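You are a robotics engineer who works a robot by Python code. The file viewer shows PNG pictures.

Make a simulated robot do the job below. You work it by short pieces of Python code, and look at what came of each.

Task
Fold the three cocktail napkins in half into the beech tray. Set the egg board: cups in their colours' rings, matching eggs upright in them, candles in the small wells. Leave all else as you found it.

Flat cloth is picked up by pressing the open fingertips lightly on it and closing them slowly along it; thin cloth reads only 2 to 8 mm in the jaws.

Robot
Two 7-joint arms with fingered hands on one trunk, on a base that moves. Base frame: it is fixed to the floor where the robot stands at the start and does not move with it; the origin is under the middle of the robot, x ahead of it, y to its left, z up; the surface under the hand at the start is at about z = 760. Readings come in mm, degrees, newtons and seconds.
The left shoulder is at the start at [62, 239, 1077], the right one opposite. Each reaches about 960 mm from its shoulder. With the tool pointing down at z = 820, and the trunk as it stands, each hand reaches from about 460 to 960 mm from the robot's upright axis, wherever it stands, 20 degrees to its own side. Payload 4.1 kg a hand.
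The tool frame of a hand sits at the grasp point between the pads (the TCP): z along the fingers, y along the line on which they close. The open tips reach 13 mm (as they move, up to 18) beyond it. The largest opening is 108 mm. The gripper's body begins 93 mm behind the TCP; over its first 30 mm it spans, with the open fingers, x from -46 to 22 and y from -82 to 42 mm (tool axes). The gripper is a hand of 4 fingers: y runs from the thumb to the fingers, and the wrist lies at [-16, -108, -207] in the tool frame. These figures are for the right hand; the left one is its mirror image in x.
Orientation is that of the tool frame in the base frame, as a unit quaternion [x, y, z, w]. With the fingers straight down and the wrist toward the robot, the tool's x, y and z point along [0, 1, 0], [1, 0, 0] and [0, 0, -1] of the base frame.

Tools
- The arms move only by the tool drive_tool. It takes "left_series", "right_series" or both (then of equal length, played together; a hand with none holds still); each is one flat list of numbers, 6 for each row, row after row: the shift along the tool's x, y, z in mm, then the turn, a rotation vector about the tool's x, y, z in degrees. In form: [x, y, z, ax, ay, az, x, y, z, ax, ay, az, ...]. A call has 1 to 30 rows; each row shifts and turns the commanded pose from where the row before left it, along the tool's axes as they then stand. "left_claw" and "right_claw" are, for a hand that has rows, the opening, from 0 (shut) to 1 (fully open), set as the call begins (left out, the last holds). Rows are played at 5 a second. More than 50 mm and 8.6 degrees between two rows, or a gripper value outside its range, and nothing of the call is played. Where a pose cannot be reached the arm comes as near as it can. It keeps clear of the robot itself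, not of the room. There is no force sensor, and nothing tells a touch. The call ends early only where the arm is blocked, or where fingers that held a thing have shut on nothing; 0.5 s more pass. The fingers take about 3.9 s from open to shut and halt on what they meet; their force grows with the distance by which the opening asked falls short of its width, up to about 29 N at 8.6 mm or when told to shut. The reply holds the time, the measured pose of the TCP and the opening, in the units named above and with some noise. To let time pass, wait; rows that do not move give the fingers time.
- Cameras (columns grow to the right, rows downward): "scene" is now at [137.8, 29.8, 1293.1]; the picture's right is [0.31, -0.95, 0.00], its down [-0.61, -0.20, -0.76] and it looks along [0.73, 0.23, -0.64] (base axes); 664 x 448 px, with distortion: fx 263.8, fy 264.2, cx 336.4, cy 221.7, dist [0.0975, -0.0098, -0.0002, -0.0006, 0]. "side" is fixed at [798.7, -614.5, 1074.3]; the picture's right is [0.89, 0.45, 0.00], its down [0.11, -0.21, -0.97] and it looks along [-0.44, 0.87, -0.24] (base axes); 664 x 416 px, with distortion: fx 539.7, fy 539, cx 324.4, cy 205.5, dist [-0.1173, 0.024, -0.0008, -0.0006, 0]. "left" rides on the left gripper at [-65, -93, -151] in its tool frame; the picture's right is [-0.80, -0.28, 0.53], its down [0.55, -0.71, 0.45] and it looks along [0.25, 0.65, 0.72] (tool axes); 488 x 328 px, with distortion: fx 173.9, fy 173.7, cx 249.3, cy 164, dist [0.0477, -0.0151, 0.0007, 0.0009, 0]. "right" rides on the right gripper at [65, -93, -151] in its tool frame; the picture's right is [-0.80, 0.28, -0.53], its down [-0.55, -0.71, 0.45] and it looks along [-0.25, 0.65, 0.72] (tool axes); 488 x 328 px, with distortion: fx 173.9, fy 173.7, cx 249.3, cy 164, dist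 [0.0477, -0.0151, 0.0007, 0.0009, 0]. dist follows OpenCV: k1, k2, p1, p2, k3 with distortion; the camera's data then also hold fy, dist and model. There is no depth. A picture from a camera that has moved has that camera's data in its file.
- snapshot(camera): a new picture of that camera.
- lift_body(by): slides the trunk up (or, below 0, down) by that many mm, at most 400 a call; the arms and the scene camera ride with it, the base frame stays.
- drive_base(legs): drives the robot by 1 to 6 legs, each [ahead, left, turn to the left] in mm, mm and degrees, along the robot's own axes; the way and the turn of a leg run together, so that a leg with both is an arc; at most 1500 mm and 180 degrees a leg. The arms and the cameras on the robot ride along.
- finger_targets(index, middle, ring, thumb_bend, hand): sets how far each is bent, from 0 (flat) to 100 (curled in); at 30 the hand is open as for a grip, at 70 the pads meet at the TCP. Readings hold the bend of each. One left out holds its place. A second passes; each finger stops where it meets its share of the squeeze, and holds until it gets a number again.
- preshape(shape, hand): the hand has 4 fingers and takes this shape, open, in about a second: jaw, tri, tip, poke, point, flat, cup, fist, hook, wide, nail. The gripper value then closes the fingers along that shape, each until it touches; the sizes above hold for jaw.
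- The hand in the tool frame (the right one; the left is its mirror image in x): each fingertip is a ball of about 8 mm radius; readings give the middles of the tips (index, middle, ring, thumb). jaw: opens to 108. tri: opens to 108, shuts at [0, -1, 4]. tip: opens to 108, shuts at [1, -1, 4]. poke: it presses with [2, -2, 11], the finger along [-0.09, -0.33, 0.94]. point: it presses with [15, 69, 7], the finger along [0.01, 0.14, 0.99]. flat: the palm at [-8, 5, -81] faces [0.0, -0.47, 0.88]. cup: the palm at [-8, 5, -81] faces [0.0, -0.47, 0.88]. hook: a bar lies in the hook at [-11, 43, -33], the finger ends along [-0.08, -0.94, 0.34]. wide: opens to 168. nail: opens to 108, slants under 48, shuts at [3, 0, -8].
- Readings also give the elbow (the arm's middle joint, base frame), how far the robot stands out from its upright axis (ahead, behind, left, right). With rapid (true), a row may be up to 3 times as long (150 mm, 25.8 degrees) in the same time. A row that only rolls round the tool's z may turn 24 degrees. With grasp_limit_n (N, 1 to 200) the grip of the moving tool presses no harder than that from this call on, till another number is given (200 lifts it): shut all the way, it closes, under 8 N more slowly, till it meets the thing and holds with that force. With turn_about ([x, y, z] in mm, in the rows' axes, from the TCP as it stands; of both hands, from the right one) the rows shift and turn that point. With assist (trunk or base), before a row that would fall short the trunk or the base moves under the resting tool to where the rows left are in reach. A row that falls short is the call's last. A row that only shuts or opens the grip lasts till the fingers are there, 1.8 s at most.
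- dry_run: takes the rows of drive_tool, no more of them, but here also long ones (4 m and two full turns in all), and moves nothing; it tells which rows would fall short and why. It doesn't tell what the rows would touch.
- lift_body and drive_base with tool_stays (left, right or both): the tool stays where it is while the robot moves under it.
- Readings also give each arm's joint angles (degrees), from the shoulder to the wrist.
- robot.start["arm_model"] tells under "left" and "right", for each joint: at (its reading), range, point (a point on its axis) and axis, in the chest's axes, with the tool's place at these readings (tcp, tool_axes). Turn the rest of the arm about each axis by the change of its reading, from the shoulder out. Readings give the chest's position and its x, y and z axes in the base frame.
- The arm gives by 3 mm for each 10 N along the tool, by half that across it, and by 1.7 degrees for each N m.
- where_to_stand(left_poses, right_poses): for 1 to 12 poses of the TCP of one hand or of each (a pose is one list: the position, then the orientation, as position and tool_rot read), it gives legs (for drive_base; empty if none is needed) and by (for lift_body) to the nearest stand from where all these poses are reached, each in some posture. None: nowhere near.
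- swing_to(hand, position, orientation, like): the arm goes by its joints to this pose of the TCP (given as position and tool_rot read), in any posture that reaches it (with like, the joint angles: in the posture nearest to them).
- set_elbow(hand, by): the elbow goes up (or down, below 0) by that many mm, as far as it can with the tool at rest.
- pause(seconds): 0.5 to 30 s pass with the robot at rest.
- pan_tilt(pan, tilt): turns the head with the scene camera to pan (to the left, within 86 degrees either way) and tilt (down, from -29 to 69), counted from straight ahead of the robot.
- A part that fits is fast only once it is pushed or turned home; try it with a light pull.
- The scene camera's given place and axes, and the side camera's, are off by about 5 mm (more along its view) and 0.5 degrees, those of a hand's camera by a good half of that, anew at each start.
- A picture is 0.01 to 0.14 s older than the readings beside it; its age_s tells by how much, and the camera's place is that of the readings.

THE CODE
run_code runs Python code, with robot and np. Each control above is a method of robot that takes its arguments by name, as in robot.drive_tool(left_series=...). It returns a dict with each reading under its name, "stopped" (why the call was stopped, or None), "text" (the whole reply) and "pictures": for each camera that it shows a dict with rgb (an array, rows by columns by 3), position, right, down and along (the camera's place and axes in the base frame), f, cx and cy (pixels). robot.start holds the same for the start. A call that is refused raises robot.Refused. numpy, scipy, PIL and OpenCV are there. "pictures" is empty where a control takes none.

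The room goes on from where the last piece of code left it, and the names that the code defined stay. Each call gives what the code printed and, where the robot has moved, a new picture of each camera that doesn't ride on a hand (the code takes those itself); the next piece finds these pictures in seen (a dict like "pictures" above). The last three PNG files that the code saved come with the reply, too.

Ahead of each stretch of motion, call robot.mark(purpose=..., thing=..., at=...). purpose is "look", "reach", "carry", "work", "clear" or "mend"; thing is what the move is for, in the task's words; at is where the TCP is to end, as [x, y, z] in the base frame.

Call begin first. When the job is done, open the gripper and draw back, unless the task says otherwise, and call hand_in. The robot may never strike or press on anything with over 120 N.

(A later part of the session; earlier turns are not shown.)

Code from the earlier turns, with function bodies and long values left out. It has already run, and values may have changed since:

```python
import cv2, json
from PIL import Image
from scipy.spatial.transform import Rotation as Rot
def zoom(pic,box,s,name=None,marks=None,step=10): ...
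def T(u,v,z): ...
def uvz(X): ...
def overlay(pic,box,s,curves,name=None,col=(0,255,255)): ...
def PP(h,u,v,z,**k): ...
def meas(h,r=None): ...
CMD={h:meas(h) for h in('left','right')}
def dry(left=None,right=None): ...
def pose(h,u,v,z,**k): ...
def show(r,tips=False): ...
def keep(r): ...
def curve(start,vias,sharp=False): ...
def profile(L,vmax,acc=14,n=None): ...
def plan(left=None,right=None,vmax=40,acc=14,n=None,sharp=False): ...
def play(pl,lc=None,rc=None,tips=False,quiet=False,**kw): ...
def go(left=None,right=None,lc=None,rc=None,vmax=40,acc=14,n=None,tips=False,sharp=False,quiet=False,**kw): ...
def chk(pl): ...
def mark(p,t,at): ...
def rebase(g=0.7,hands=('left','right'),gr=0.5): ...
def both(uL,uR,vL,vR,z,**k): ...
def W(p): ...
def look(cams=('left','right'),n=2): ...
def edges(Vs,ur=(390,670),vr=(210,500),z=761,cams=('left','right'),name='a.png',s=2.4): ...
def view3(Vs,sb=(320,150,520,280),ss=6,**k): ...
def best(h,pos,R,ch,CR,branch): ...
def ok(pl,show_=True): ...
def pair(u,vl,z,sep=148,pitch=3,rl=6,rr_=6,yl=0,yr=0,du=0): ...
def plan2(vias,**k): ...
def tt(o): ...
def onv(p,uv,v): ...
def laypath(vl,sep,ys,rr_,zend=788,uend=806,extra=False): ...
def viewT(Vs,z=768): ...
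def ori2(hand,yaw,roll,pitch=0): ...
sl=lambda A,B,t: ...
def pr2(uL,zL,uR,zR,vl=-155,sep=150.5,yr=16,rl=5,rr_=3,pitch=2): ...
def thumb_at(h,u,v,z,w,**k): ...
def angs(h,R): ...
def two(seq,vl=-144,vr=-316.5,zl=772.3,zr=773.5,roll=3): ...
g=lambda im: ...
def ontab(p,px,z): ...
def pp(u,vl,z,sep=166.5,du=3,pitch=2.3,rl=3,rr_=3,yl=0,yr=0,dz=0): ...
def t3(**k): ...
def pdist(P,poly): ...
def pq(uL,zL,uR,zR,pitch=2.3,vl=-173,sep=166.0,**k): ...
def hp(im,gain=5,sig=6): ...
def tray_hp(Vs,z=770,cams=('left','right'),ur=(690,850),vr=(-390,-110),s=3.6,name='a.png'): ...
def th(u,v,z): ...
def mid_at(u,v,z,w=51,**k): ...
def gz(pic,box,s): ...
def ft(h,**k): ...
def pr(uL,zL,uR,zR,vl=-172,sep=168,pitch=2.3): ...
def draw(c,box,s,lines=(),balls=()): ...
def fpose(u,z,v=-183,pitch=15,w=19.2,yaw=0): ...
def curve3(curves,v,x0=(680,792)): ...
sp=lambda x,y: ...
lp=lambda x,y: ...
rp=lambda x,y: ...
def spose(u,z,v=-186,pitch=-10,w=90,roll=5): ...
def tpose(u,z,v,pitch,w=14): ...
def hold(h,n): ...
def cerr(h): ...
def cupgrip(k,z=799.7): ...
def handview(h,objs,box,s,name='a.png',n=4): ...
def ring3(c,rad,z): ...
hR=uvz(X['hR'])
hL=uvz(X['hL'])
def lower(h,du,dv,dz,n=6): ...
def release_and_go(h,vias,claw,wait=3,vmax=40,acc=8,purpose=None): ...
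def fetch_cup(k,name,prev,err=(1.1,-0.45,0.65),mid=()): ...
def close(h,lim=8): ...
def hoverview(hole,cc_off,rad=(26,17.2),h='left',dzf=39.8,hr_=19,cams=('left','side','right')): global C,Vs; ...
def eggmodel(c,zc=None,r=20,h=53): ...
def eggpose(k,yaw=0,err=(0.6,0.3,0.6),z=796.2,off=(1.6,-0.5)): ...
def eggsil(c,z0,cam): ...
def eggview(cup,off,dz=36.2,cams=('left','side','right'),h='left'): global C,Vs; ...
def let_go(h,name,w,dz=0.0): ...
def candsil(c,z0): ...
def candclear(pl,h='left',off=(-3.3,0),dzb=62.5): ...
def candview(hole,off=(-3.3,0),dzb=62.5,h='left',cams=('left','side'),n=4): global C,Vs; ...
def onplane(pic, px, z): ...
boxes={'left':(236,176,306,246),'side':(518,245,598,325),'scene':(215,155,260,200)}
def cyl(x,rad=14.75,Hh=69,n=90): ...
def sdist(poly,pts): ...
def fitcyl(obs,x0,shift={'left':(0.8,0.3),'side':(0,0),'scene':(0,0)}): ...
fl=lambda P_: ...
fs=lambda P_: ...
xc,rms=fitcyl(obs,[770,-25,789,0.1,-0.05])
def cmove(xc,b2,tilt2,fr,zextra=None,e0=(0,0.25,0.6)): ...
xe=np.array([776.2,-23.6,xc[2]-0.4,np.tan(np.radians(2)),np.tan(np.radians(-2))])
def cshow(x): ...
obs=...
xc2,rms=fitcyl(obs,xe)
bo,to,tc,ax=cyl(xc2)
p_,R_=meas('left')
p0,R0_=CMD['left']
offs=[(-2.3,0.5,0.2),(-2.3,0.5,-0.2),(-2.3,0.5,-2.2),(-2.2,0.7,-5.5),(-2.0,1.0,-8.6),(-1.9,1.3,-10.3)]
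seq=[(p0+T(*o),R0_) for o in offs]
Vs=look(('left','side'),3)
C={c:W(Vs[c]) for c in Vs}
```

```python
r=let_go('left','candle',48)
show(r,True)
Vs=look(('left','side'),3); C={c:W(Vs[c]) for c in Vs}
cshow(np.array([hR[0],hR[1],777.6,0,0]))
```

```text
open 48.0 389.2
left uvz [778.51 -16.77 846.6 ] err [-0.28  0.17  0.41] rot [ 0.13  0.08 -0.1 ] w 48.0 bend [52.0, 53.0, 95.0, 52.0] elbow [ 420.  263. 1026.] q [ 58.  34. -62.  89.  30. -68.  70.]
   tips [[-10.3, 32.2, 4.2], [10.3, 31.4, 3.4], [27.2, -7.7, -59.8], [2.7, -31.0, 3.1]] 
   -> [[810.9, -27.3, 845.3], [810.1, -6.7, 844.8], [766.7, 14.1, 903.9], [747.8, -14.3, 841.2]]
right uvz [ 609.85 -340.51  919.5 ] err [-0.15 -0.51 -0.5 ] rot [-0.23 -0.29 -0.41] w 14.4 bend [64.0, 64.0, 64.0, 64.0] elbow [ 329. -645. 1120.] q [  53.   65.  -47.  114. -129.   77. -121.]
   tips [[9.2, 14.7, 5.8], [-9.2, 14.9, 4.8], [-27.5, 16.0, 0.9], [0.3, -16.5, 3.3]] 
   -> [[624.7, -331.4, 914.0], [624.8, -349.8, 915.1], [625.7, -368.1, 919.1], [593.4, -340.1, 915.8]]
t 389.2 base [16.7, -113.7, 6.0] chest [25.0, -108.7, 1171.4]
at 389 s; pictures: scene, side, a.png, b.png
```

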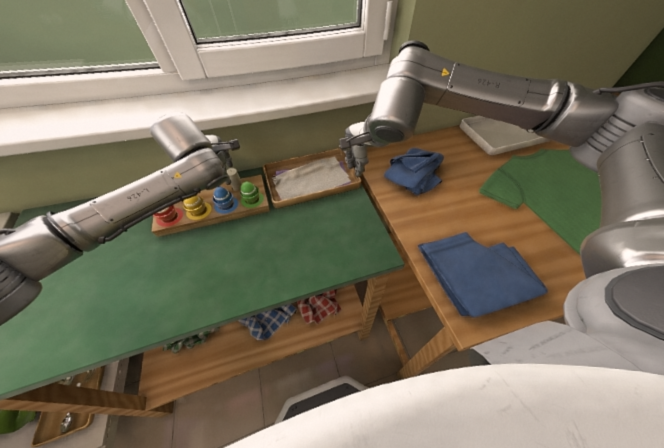

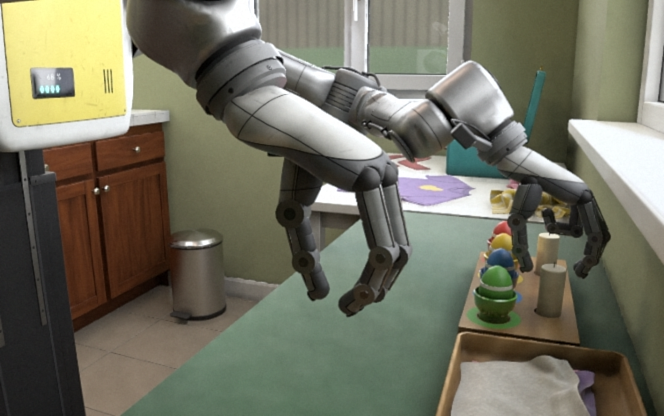

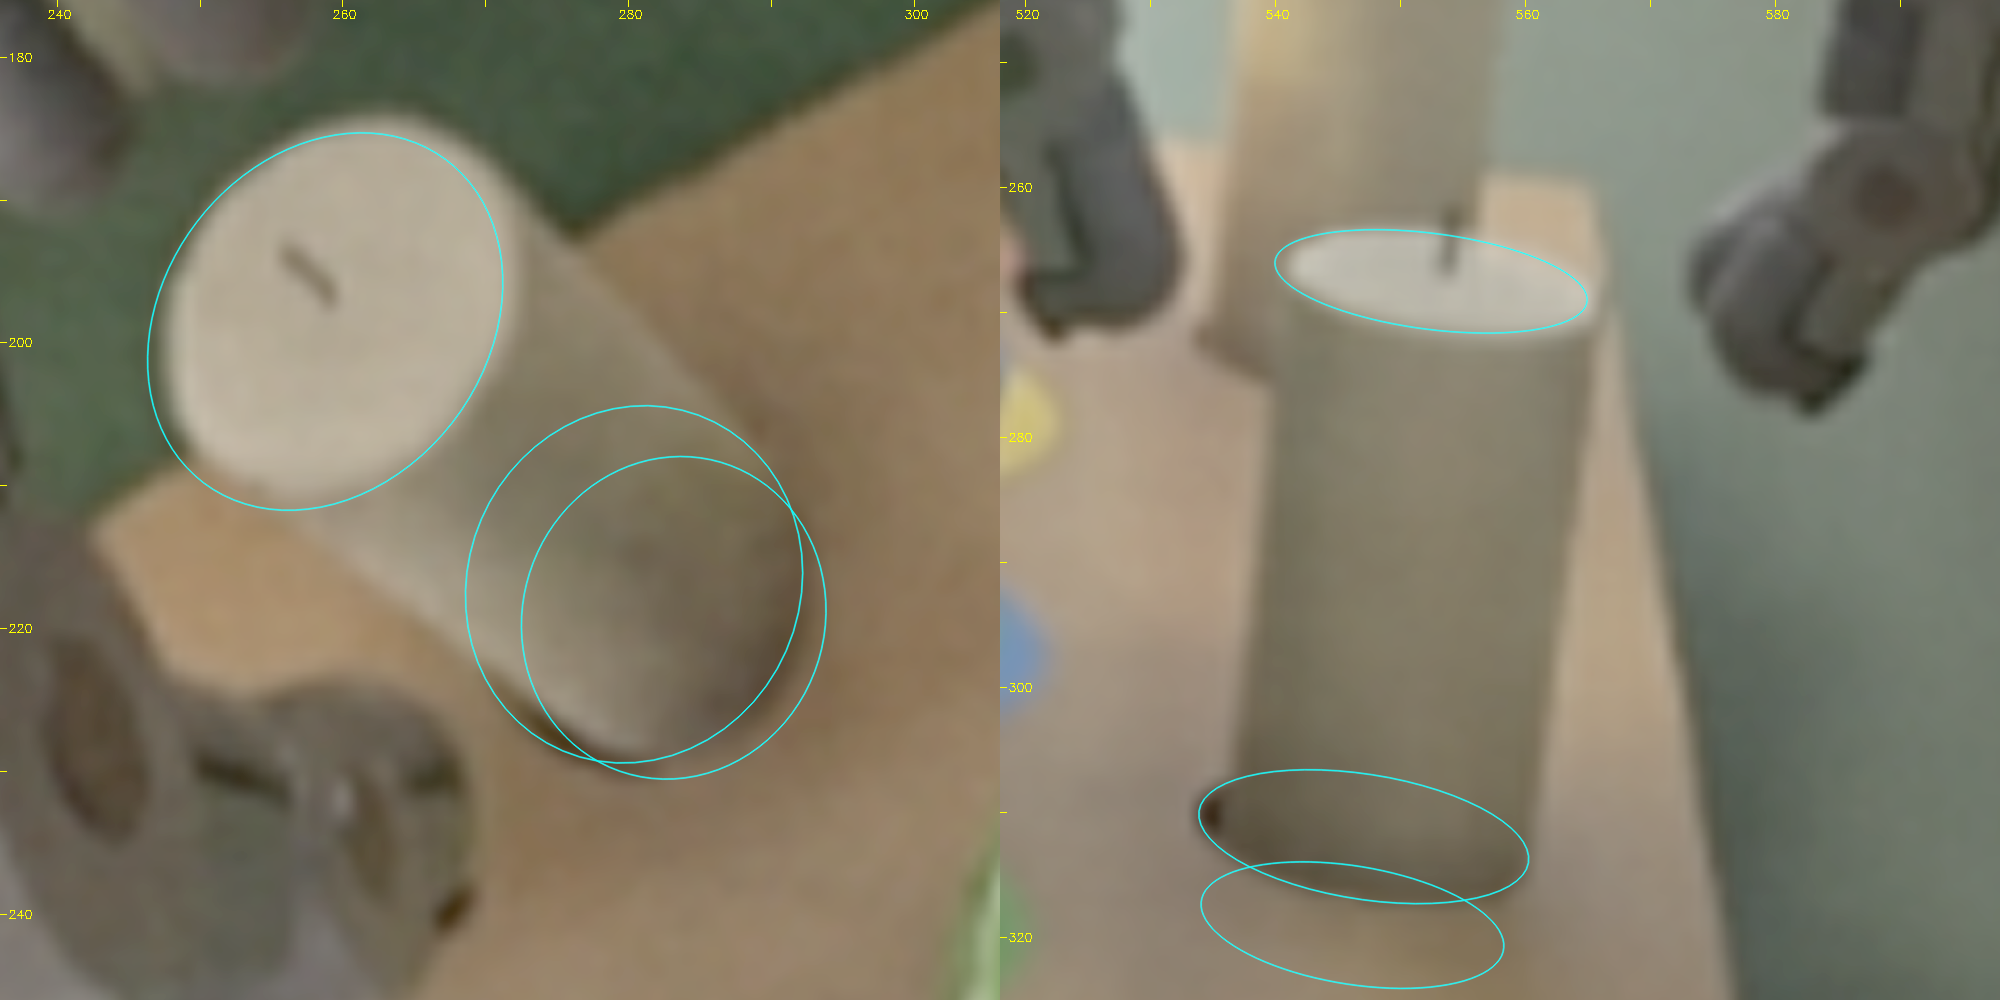

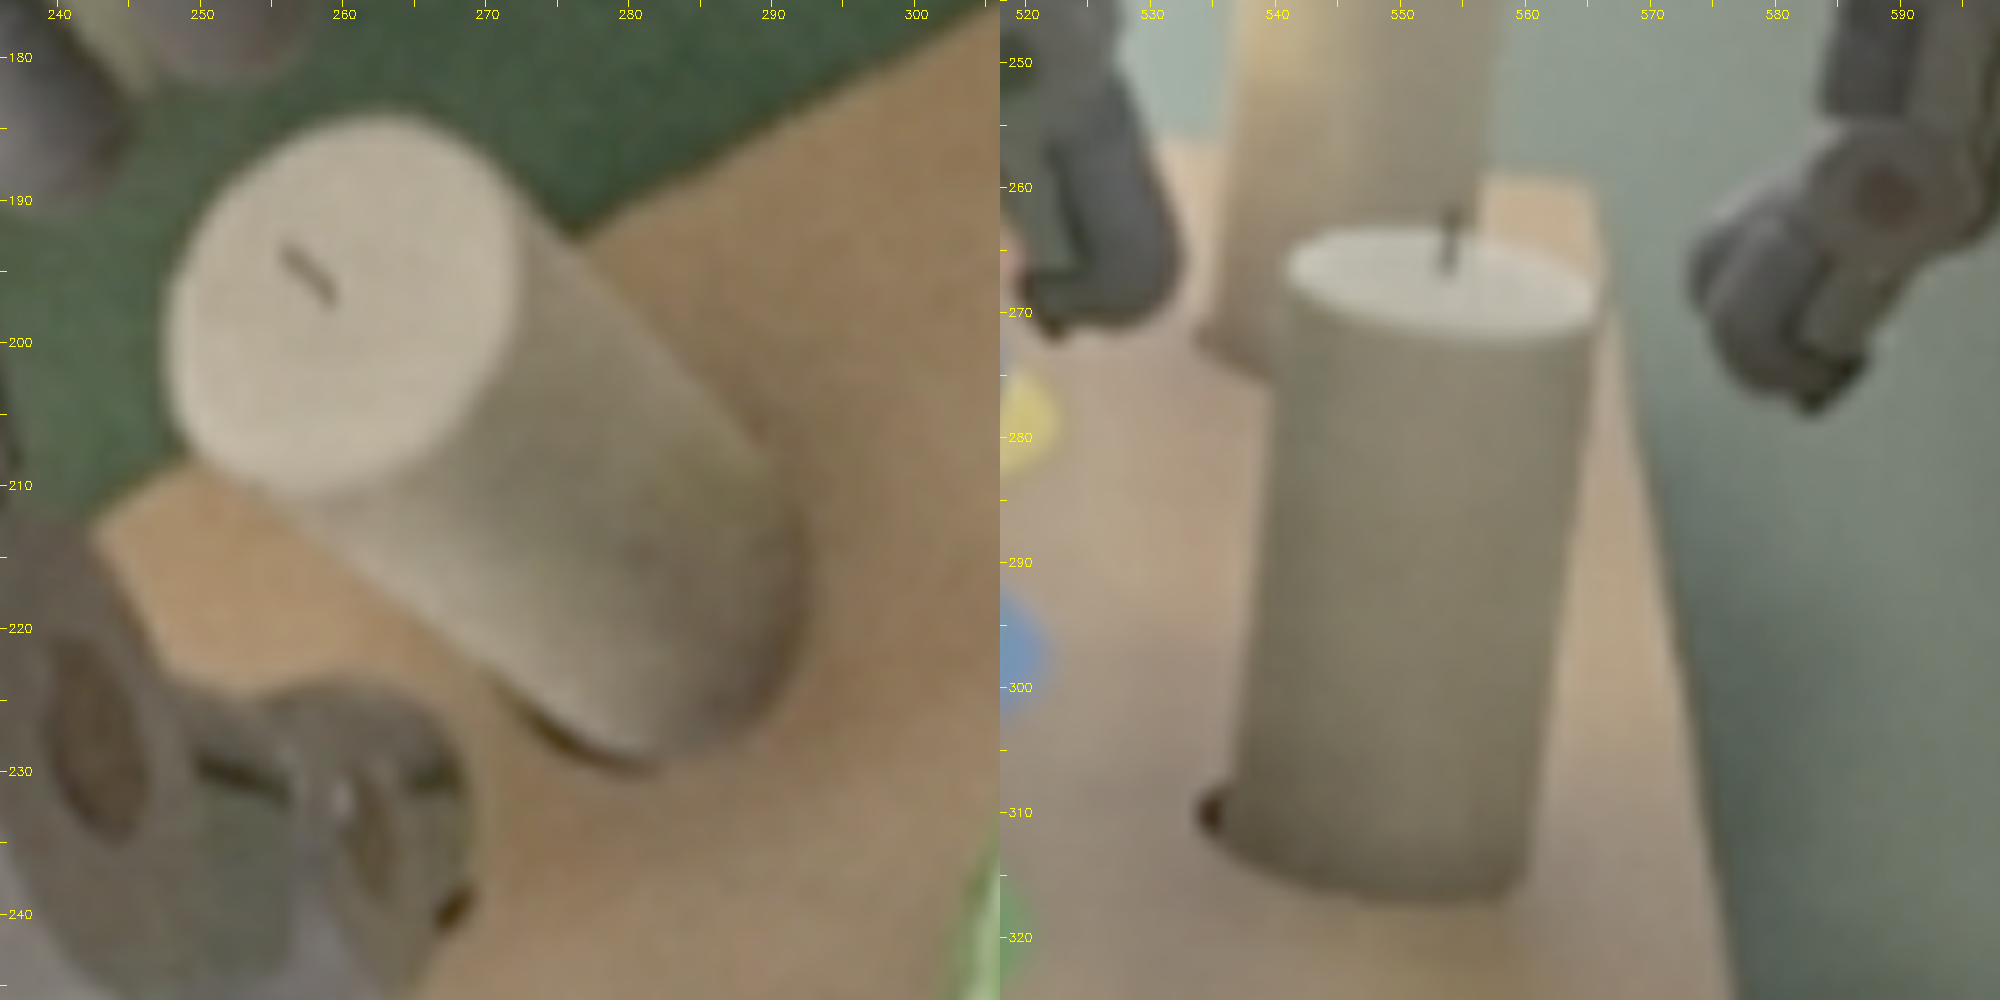

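```python
Vs=look(('left','right','side','scene'),6); C={c:W(Vs[c]) for c in Vs}
Image.fromarray(cv2.resize(g(Vs['left']['rgb']),None,fx=3.5,fy=3.5,interpolation=cv2.INTER_CUBIC)).save('l.png')
Image.fromarray(cv2.resize(g(Vs['right']['rgb']),None,fx=3.5,fy=3.5,interpolation=cv2.INTER_CUBIC)).save('r.png')
Image.fromarray(g(zoom(C['scene'],(255,140,375,220),14))).save('c.png')
```

```text
at 389 s; pictures: l.png, r.png, c.png
```

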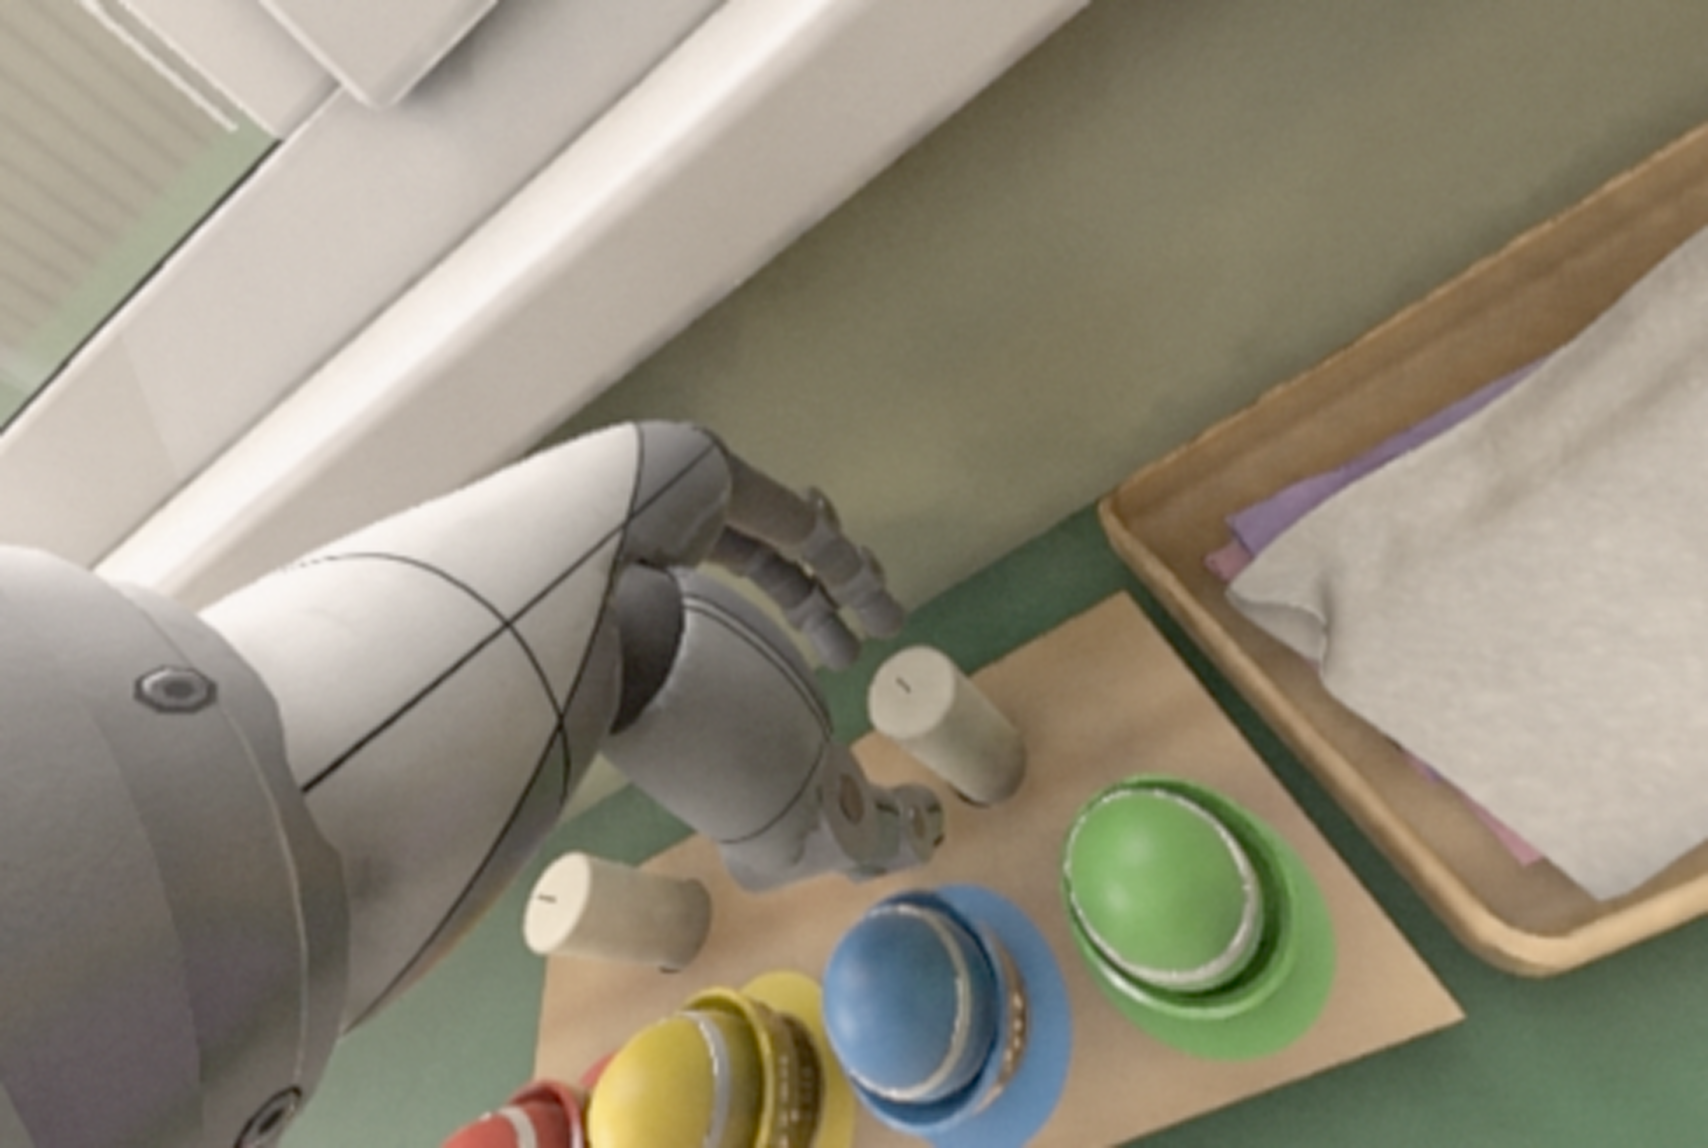

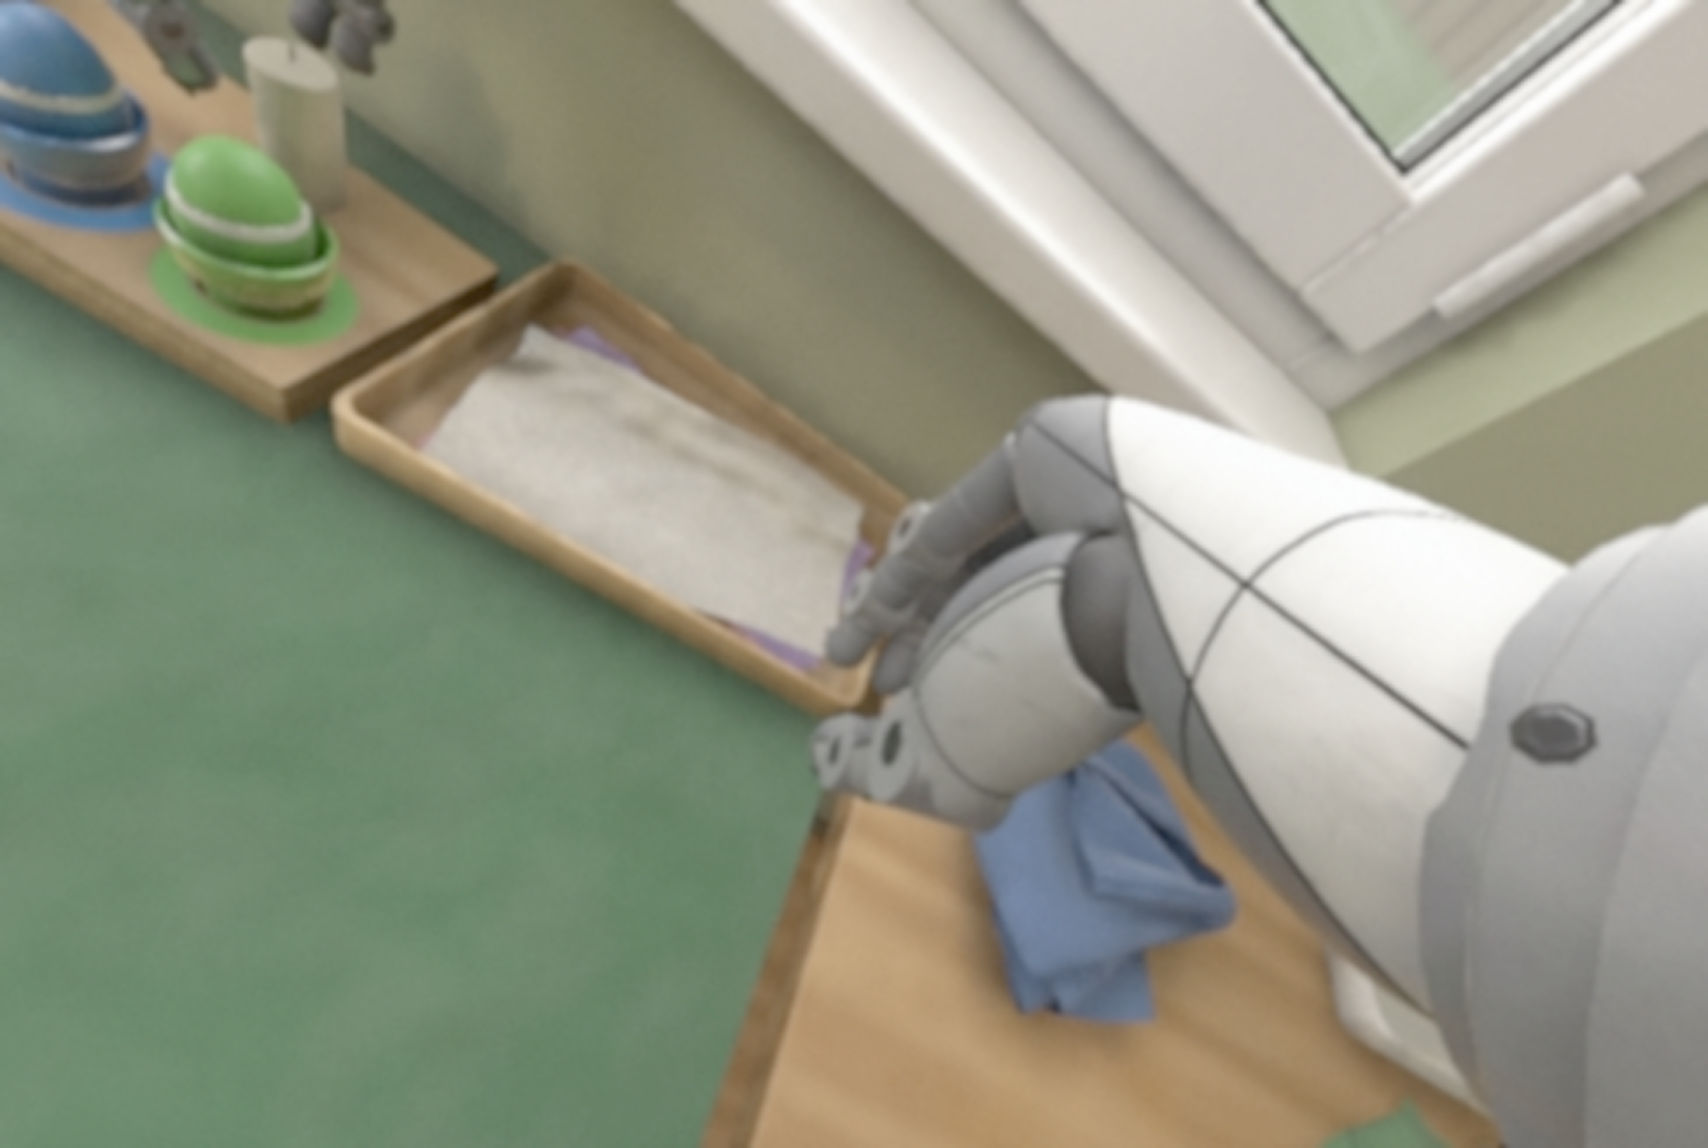

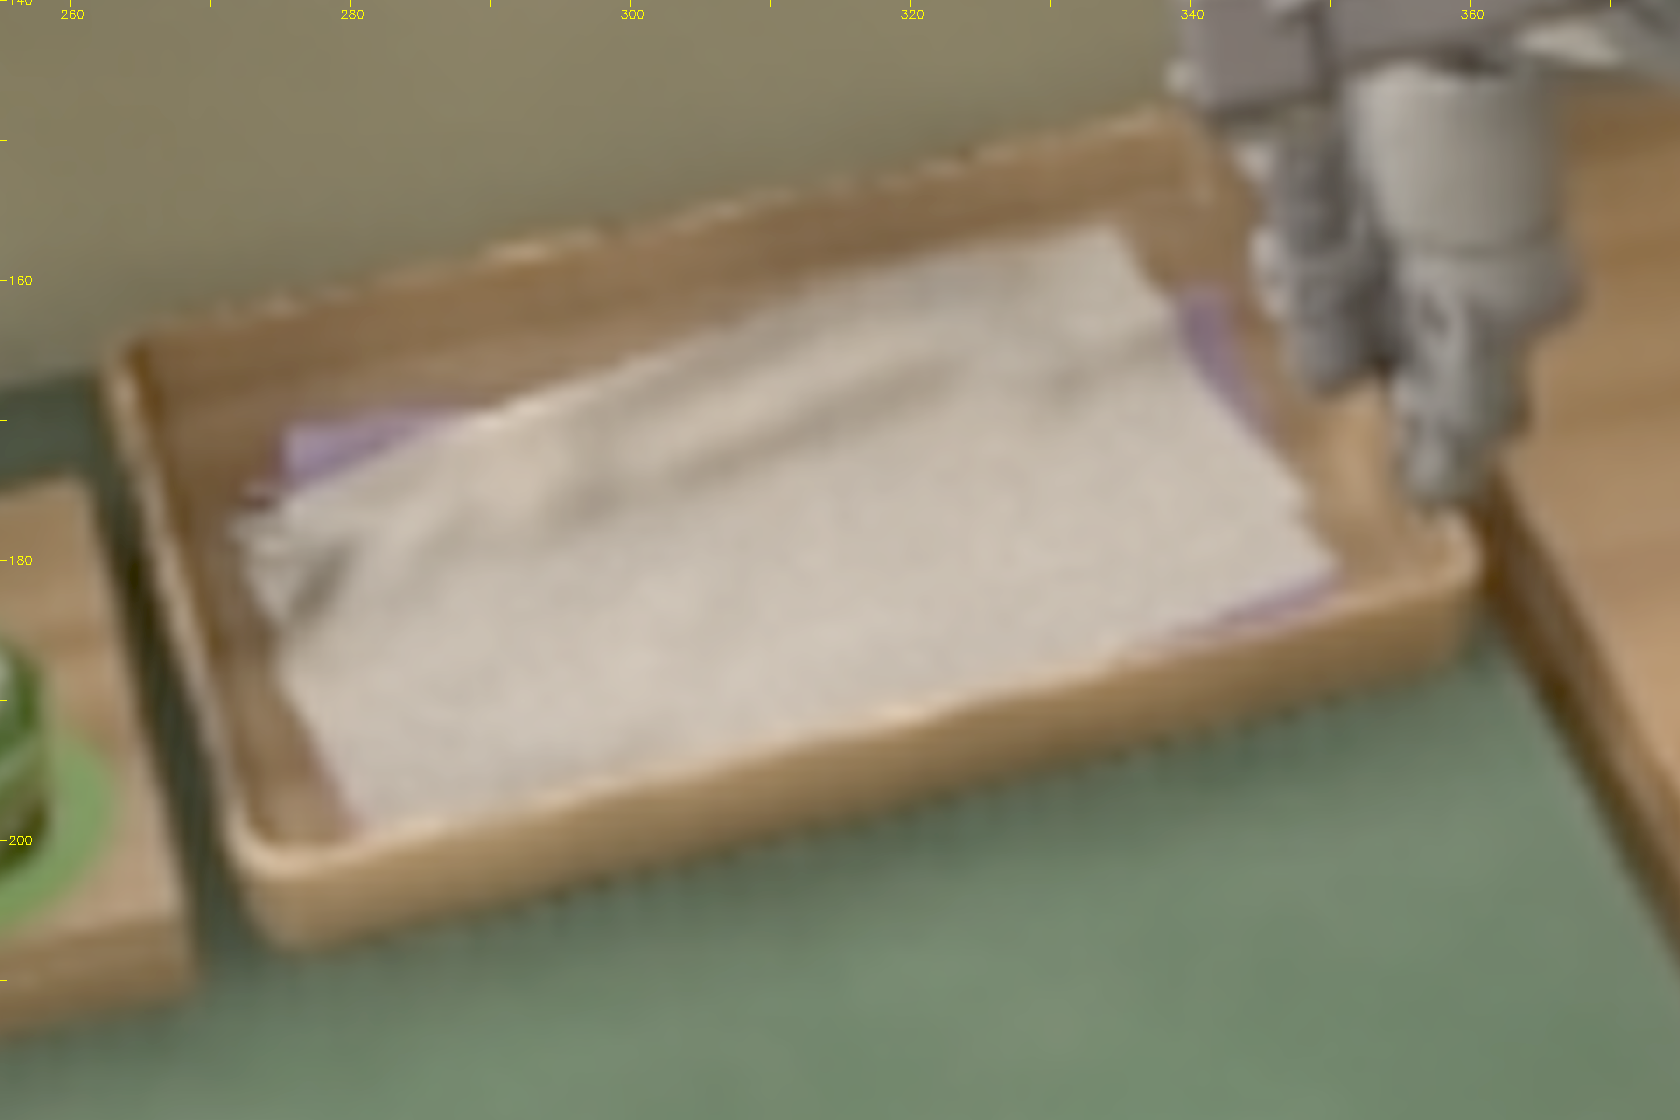

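```python
p0,R0_=CMD['left']; c0=uvz(p0)
vi=[(T(777.5,c0[1],858),R0_),(T(769,c0[1],870),R0_),(T(752,c0[1]+2,883),R0_),(T(718,c0[1]+12,896),R0_),pose('left',650,50,918,pitch=3,roll=2),pose('left',590,130,935,pitch=1.5)]
pl=plan(left=vi,vmax=36,acc=6); n_=len(pl['left'])
pl['right']=hold('right',n_)
print(n_); print(np.array([uvz(p[0]) for p in pl['left']]).round(1))
if ok(pl):
    mark('clear','candle',vi[-1][0])
    r=play(pl,lc=1.0,rc=1.0)
    Vs=look(('left','side','scene'),4); C={c:W(Vs[c]) for c in Vs}
    objs=candsil(hL,777.6)+candsil(hR,777.6)
    Image.fromarray(g(overlay(C['side'],(440,200,610,360),7,objs))).save('s.png')
    Image.fromarray(g(zoom(C['scene'],(140,140,375,245),8))).save('c.png')
    Image.fromarray(cv2.resize(g(Vs['left']['rgb']),None,fx=3.5,fy=3.5,interpolation=cv2.INTER_CUBIC)).save('l.png')
```

```text
14
[[778.6 -16.9 850.1]
 [777.1 -16.9 859.3]
 [768.  -16.9 871. ]
 [751.8 -14.9 883.1]
 [728.3  -8.9 892.5]
 [701.3   4.1 901.8]
 [676.1  24.1 910. ]
 [653.   46.9 917.1]
 [632.2  69.7 923.3]
 [616.3  89.7 927.9]
 [604.7 106.2 931.1]
 [596.7 118.7 933.3]
 [591.9 126.7 934.5]
 [590.  130.  935. ]]
left uvz [590.05 131.24 934.6 ] err [ 0.05  1.24 -0.4 ] rot [-0.25 -0.27 -0.17] w 105.6 bend [31.0, 30.0, 95.0, 31.0] elbow [ 300.  439. 1086.] q [ 45.  66. -51. 134.  38. -82.  74.]
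right uvz [ 609.83 -339.71  919.7 ] err [-0.17  0.29 -0.3 ] rot [-0.23 -0.29 -0.41] w 103.6 bend [31.0, 30.0, 30.0, 32.0] elbow [ 329. -645. 1120.] q [  53.   65.  -47.  114. -130.   77. -122.]
t 392.3 base [16.7, -113.7, 6.0] chest [23.9, -107.8, 1172.0]
at 392 s; pictures: scene, side, s.png, c.png, l.png
```

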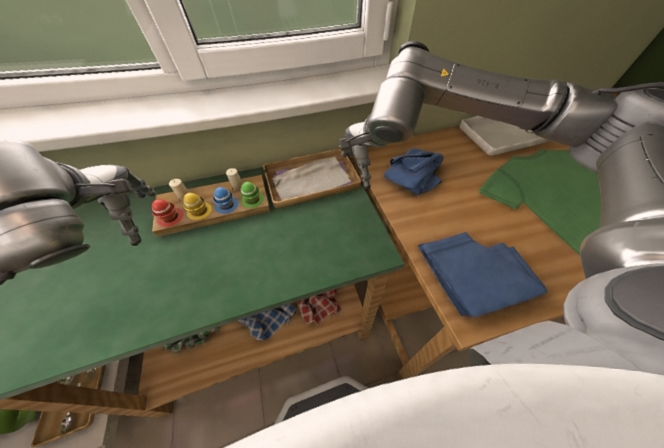

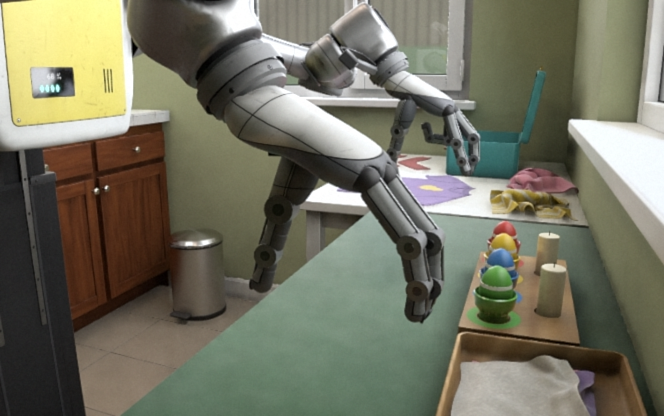

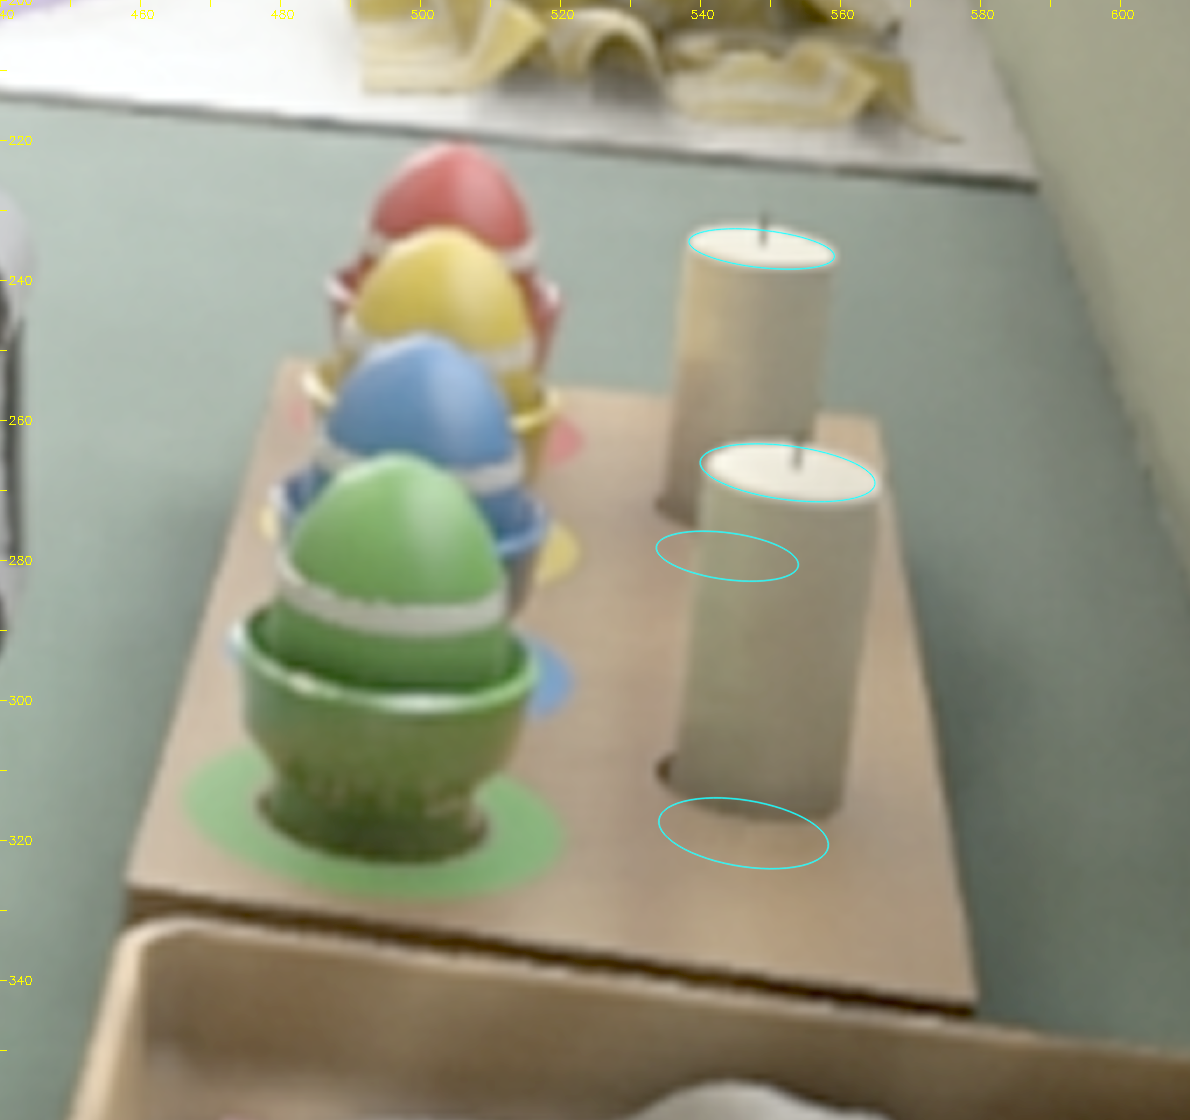

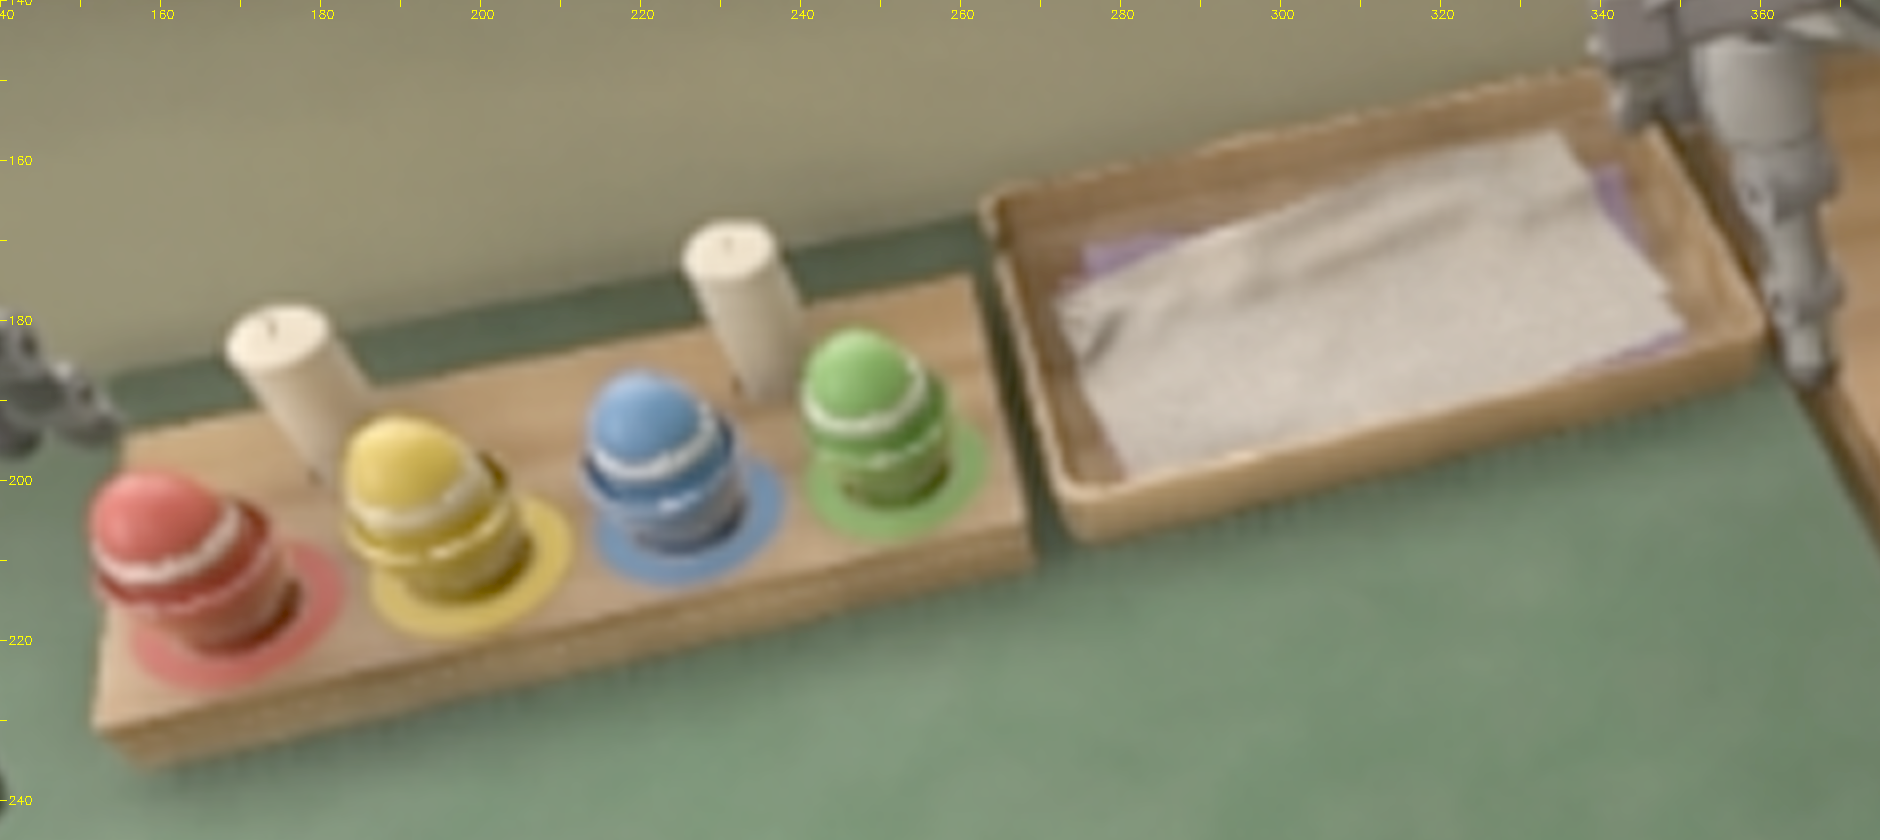

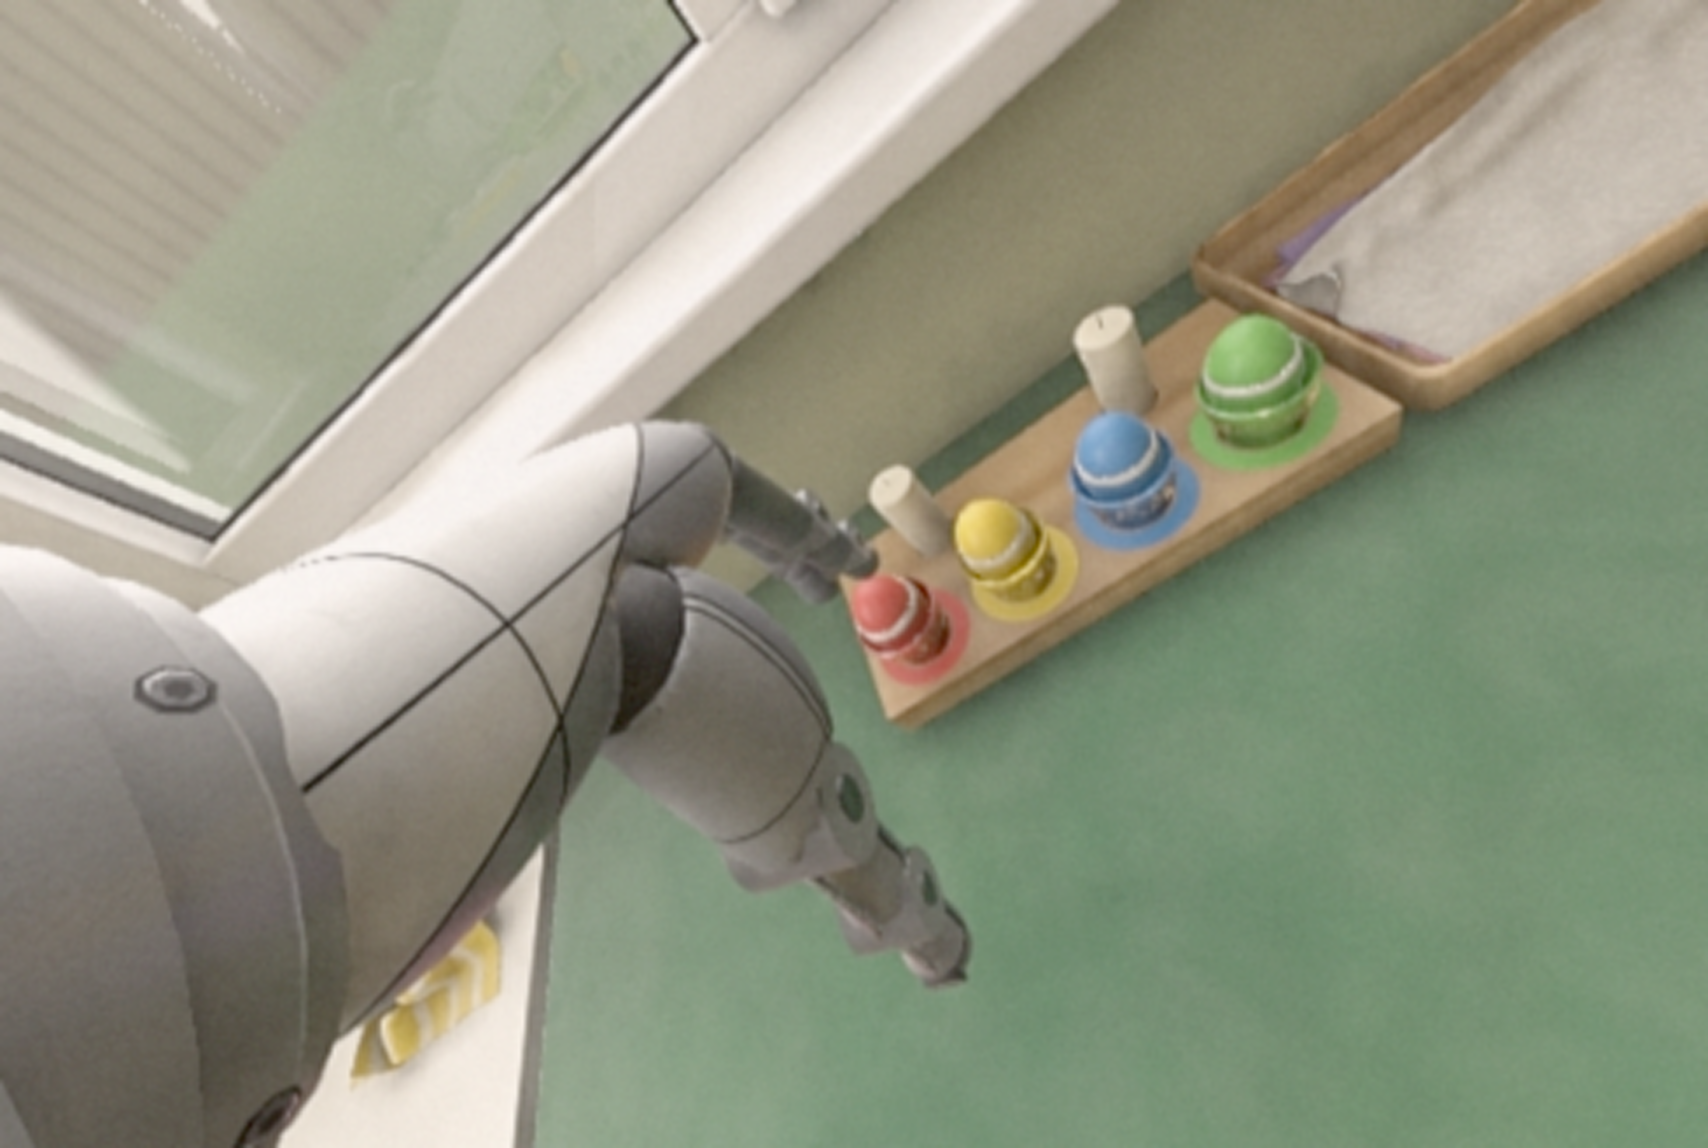

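```python
s0=robot.start['pictures']
print(list(s0))
Vs=look(('side','scene'),2)
Image.fromarray(cv2.resize(np.vstack([s0['side']['rgb'],Vs['side']['rgb']]),None,fx=1.8,fy=1.8,interpolation=cv2.INTER_CUBIC)).save('s.png')
Image.fromarray(cv2.resize(np.vstack([s0['scene']['rgb'],Vs['scene']['rgb']]),None,fx=1.8,fy=1.8,interpolation=cv2.INTER_CUBIC)).save('c.png')
```

```text
['scene', 'right', 'left', 'side']
at 392 s; pictures: s.png, c.png
```

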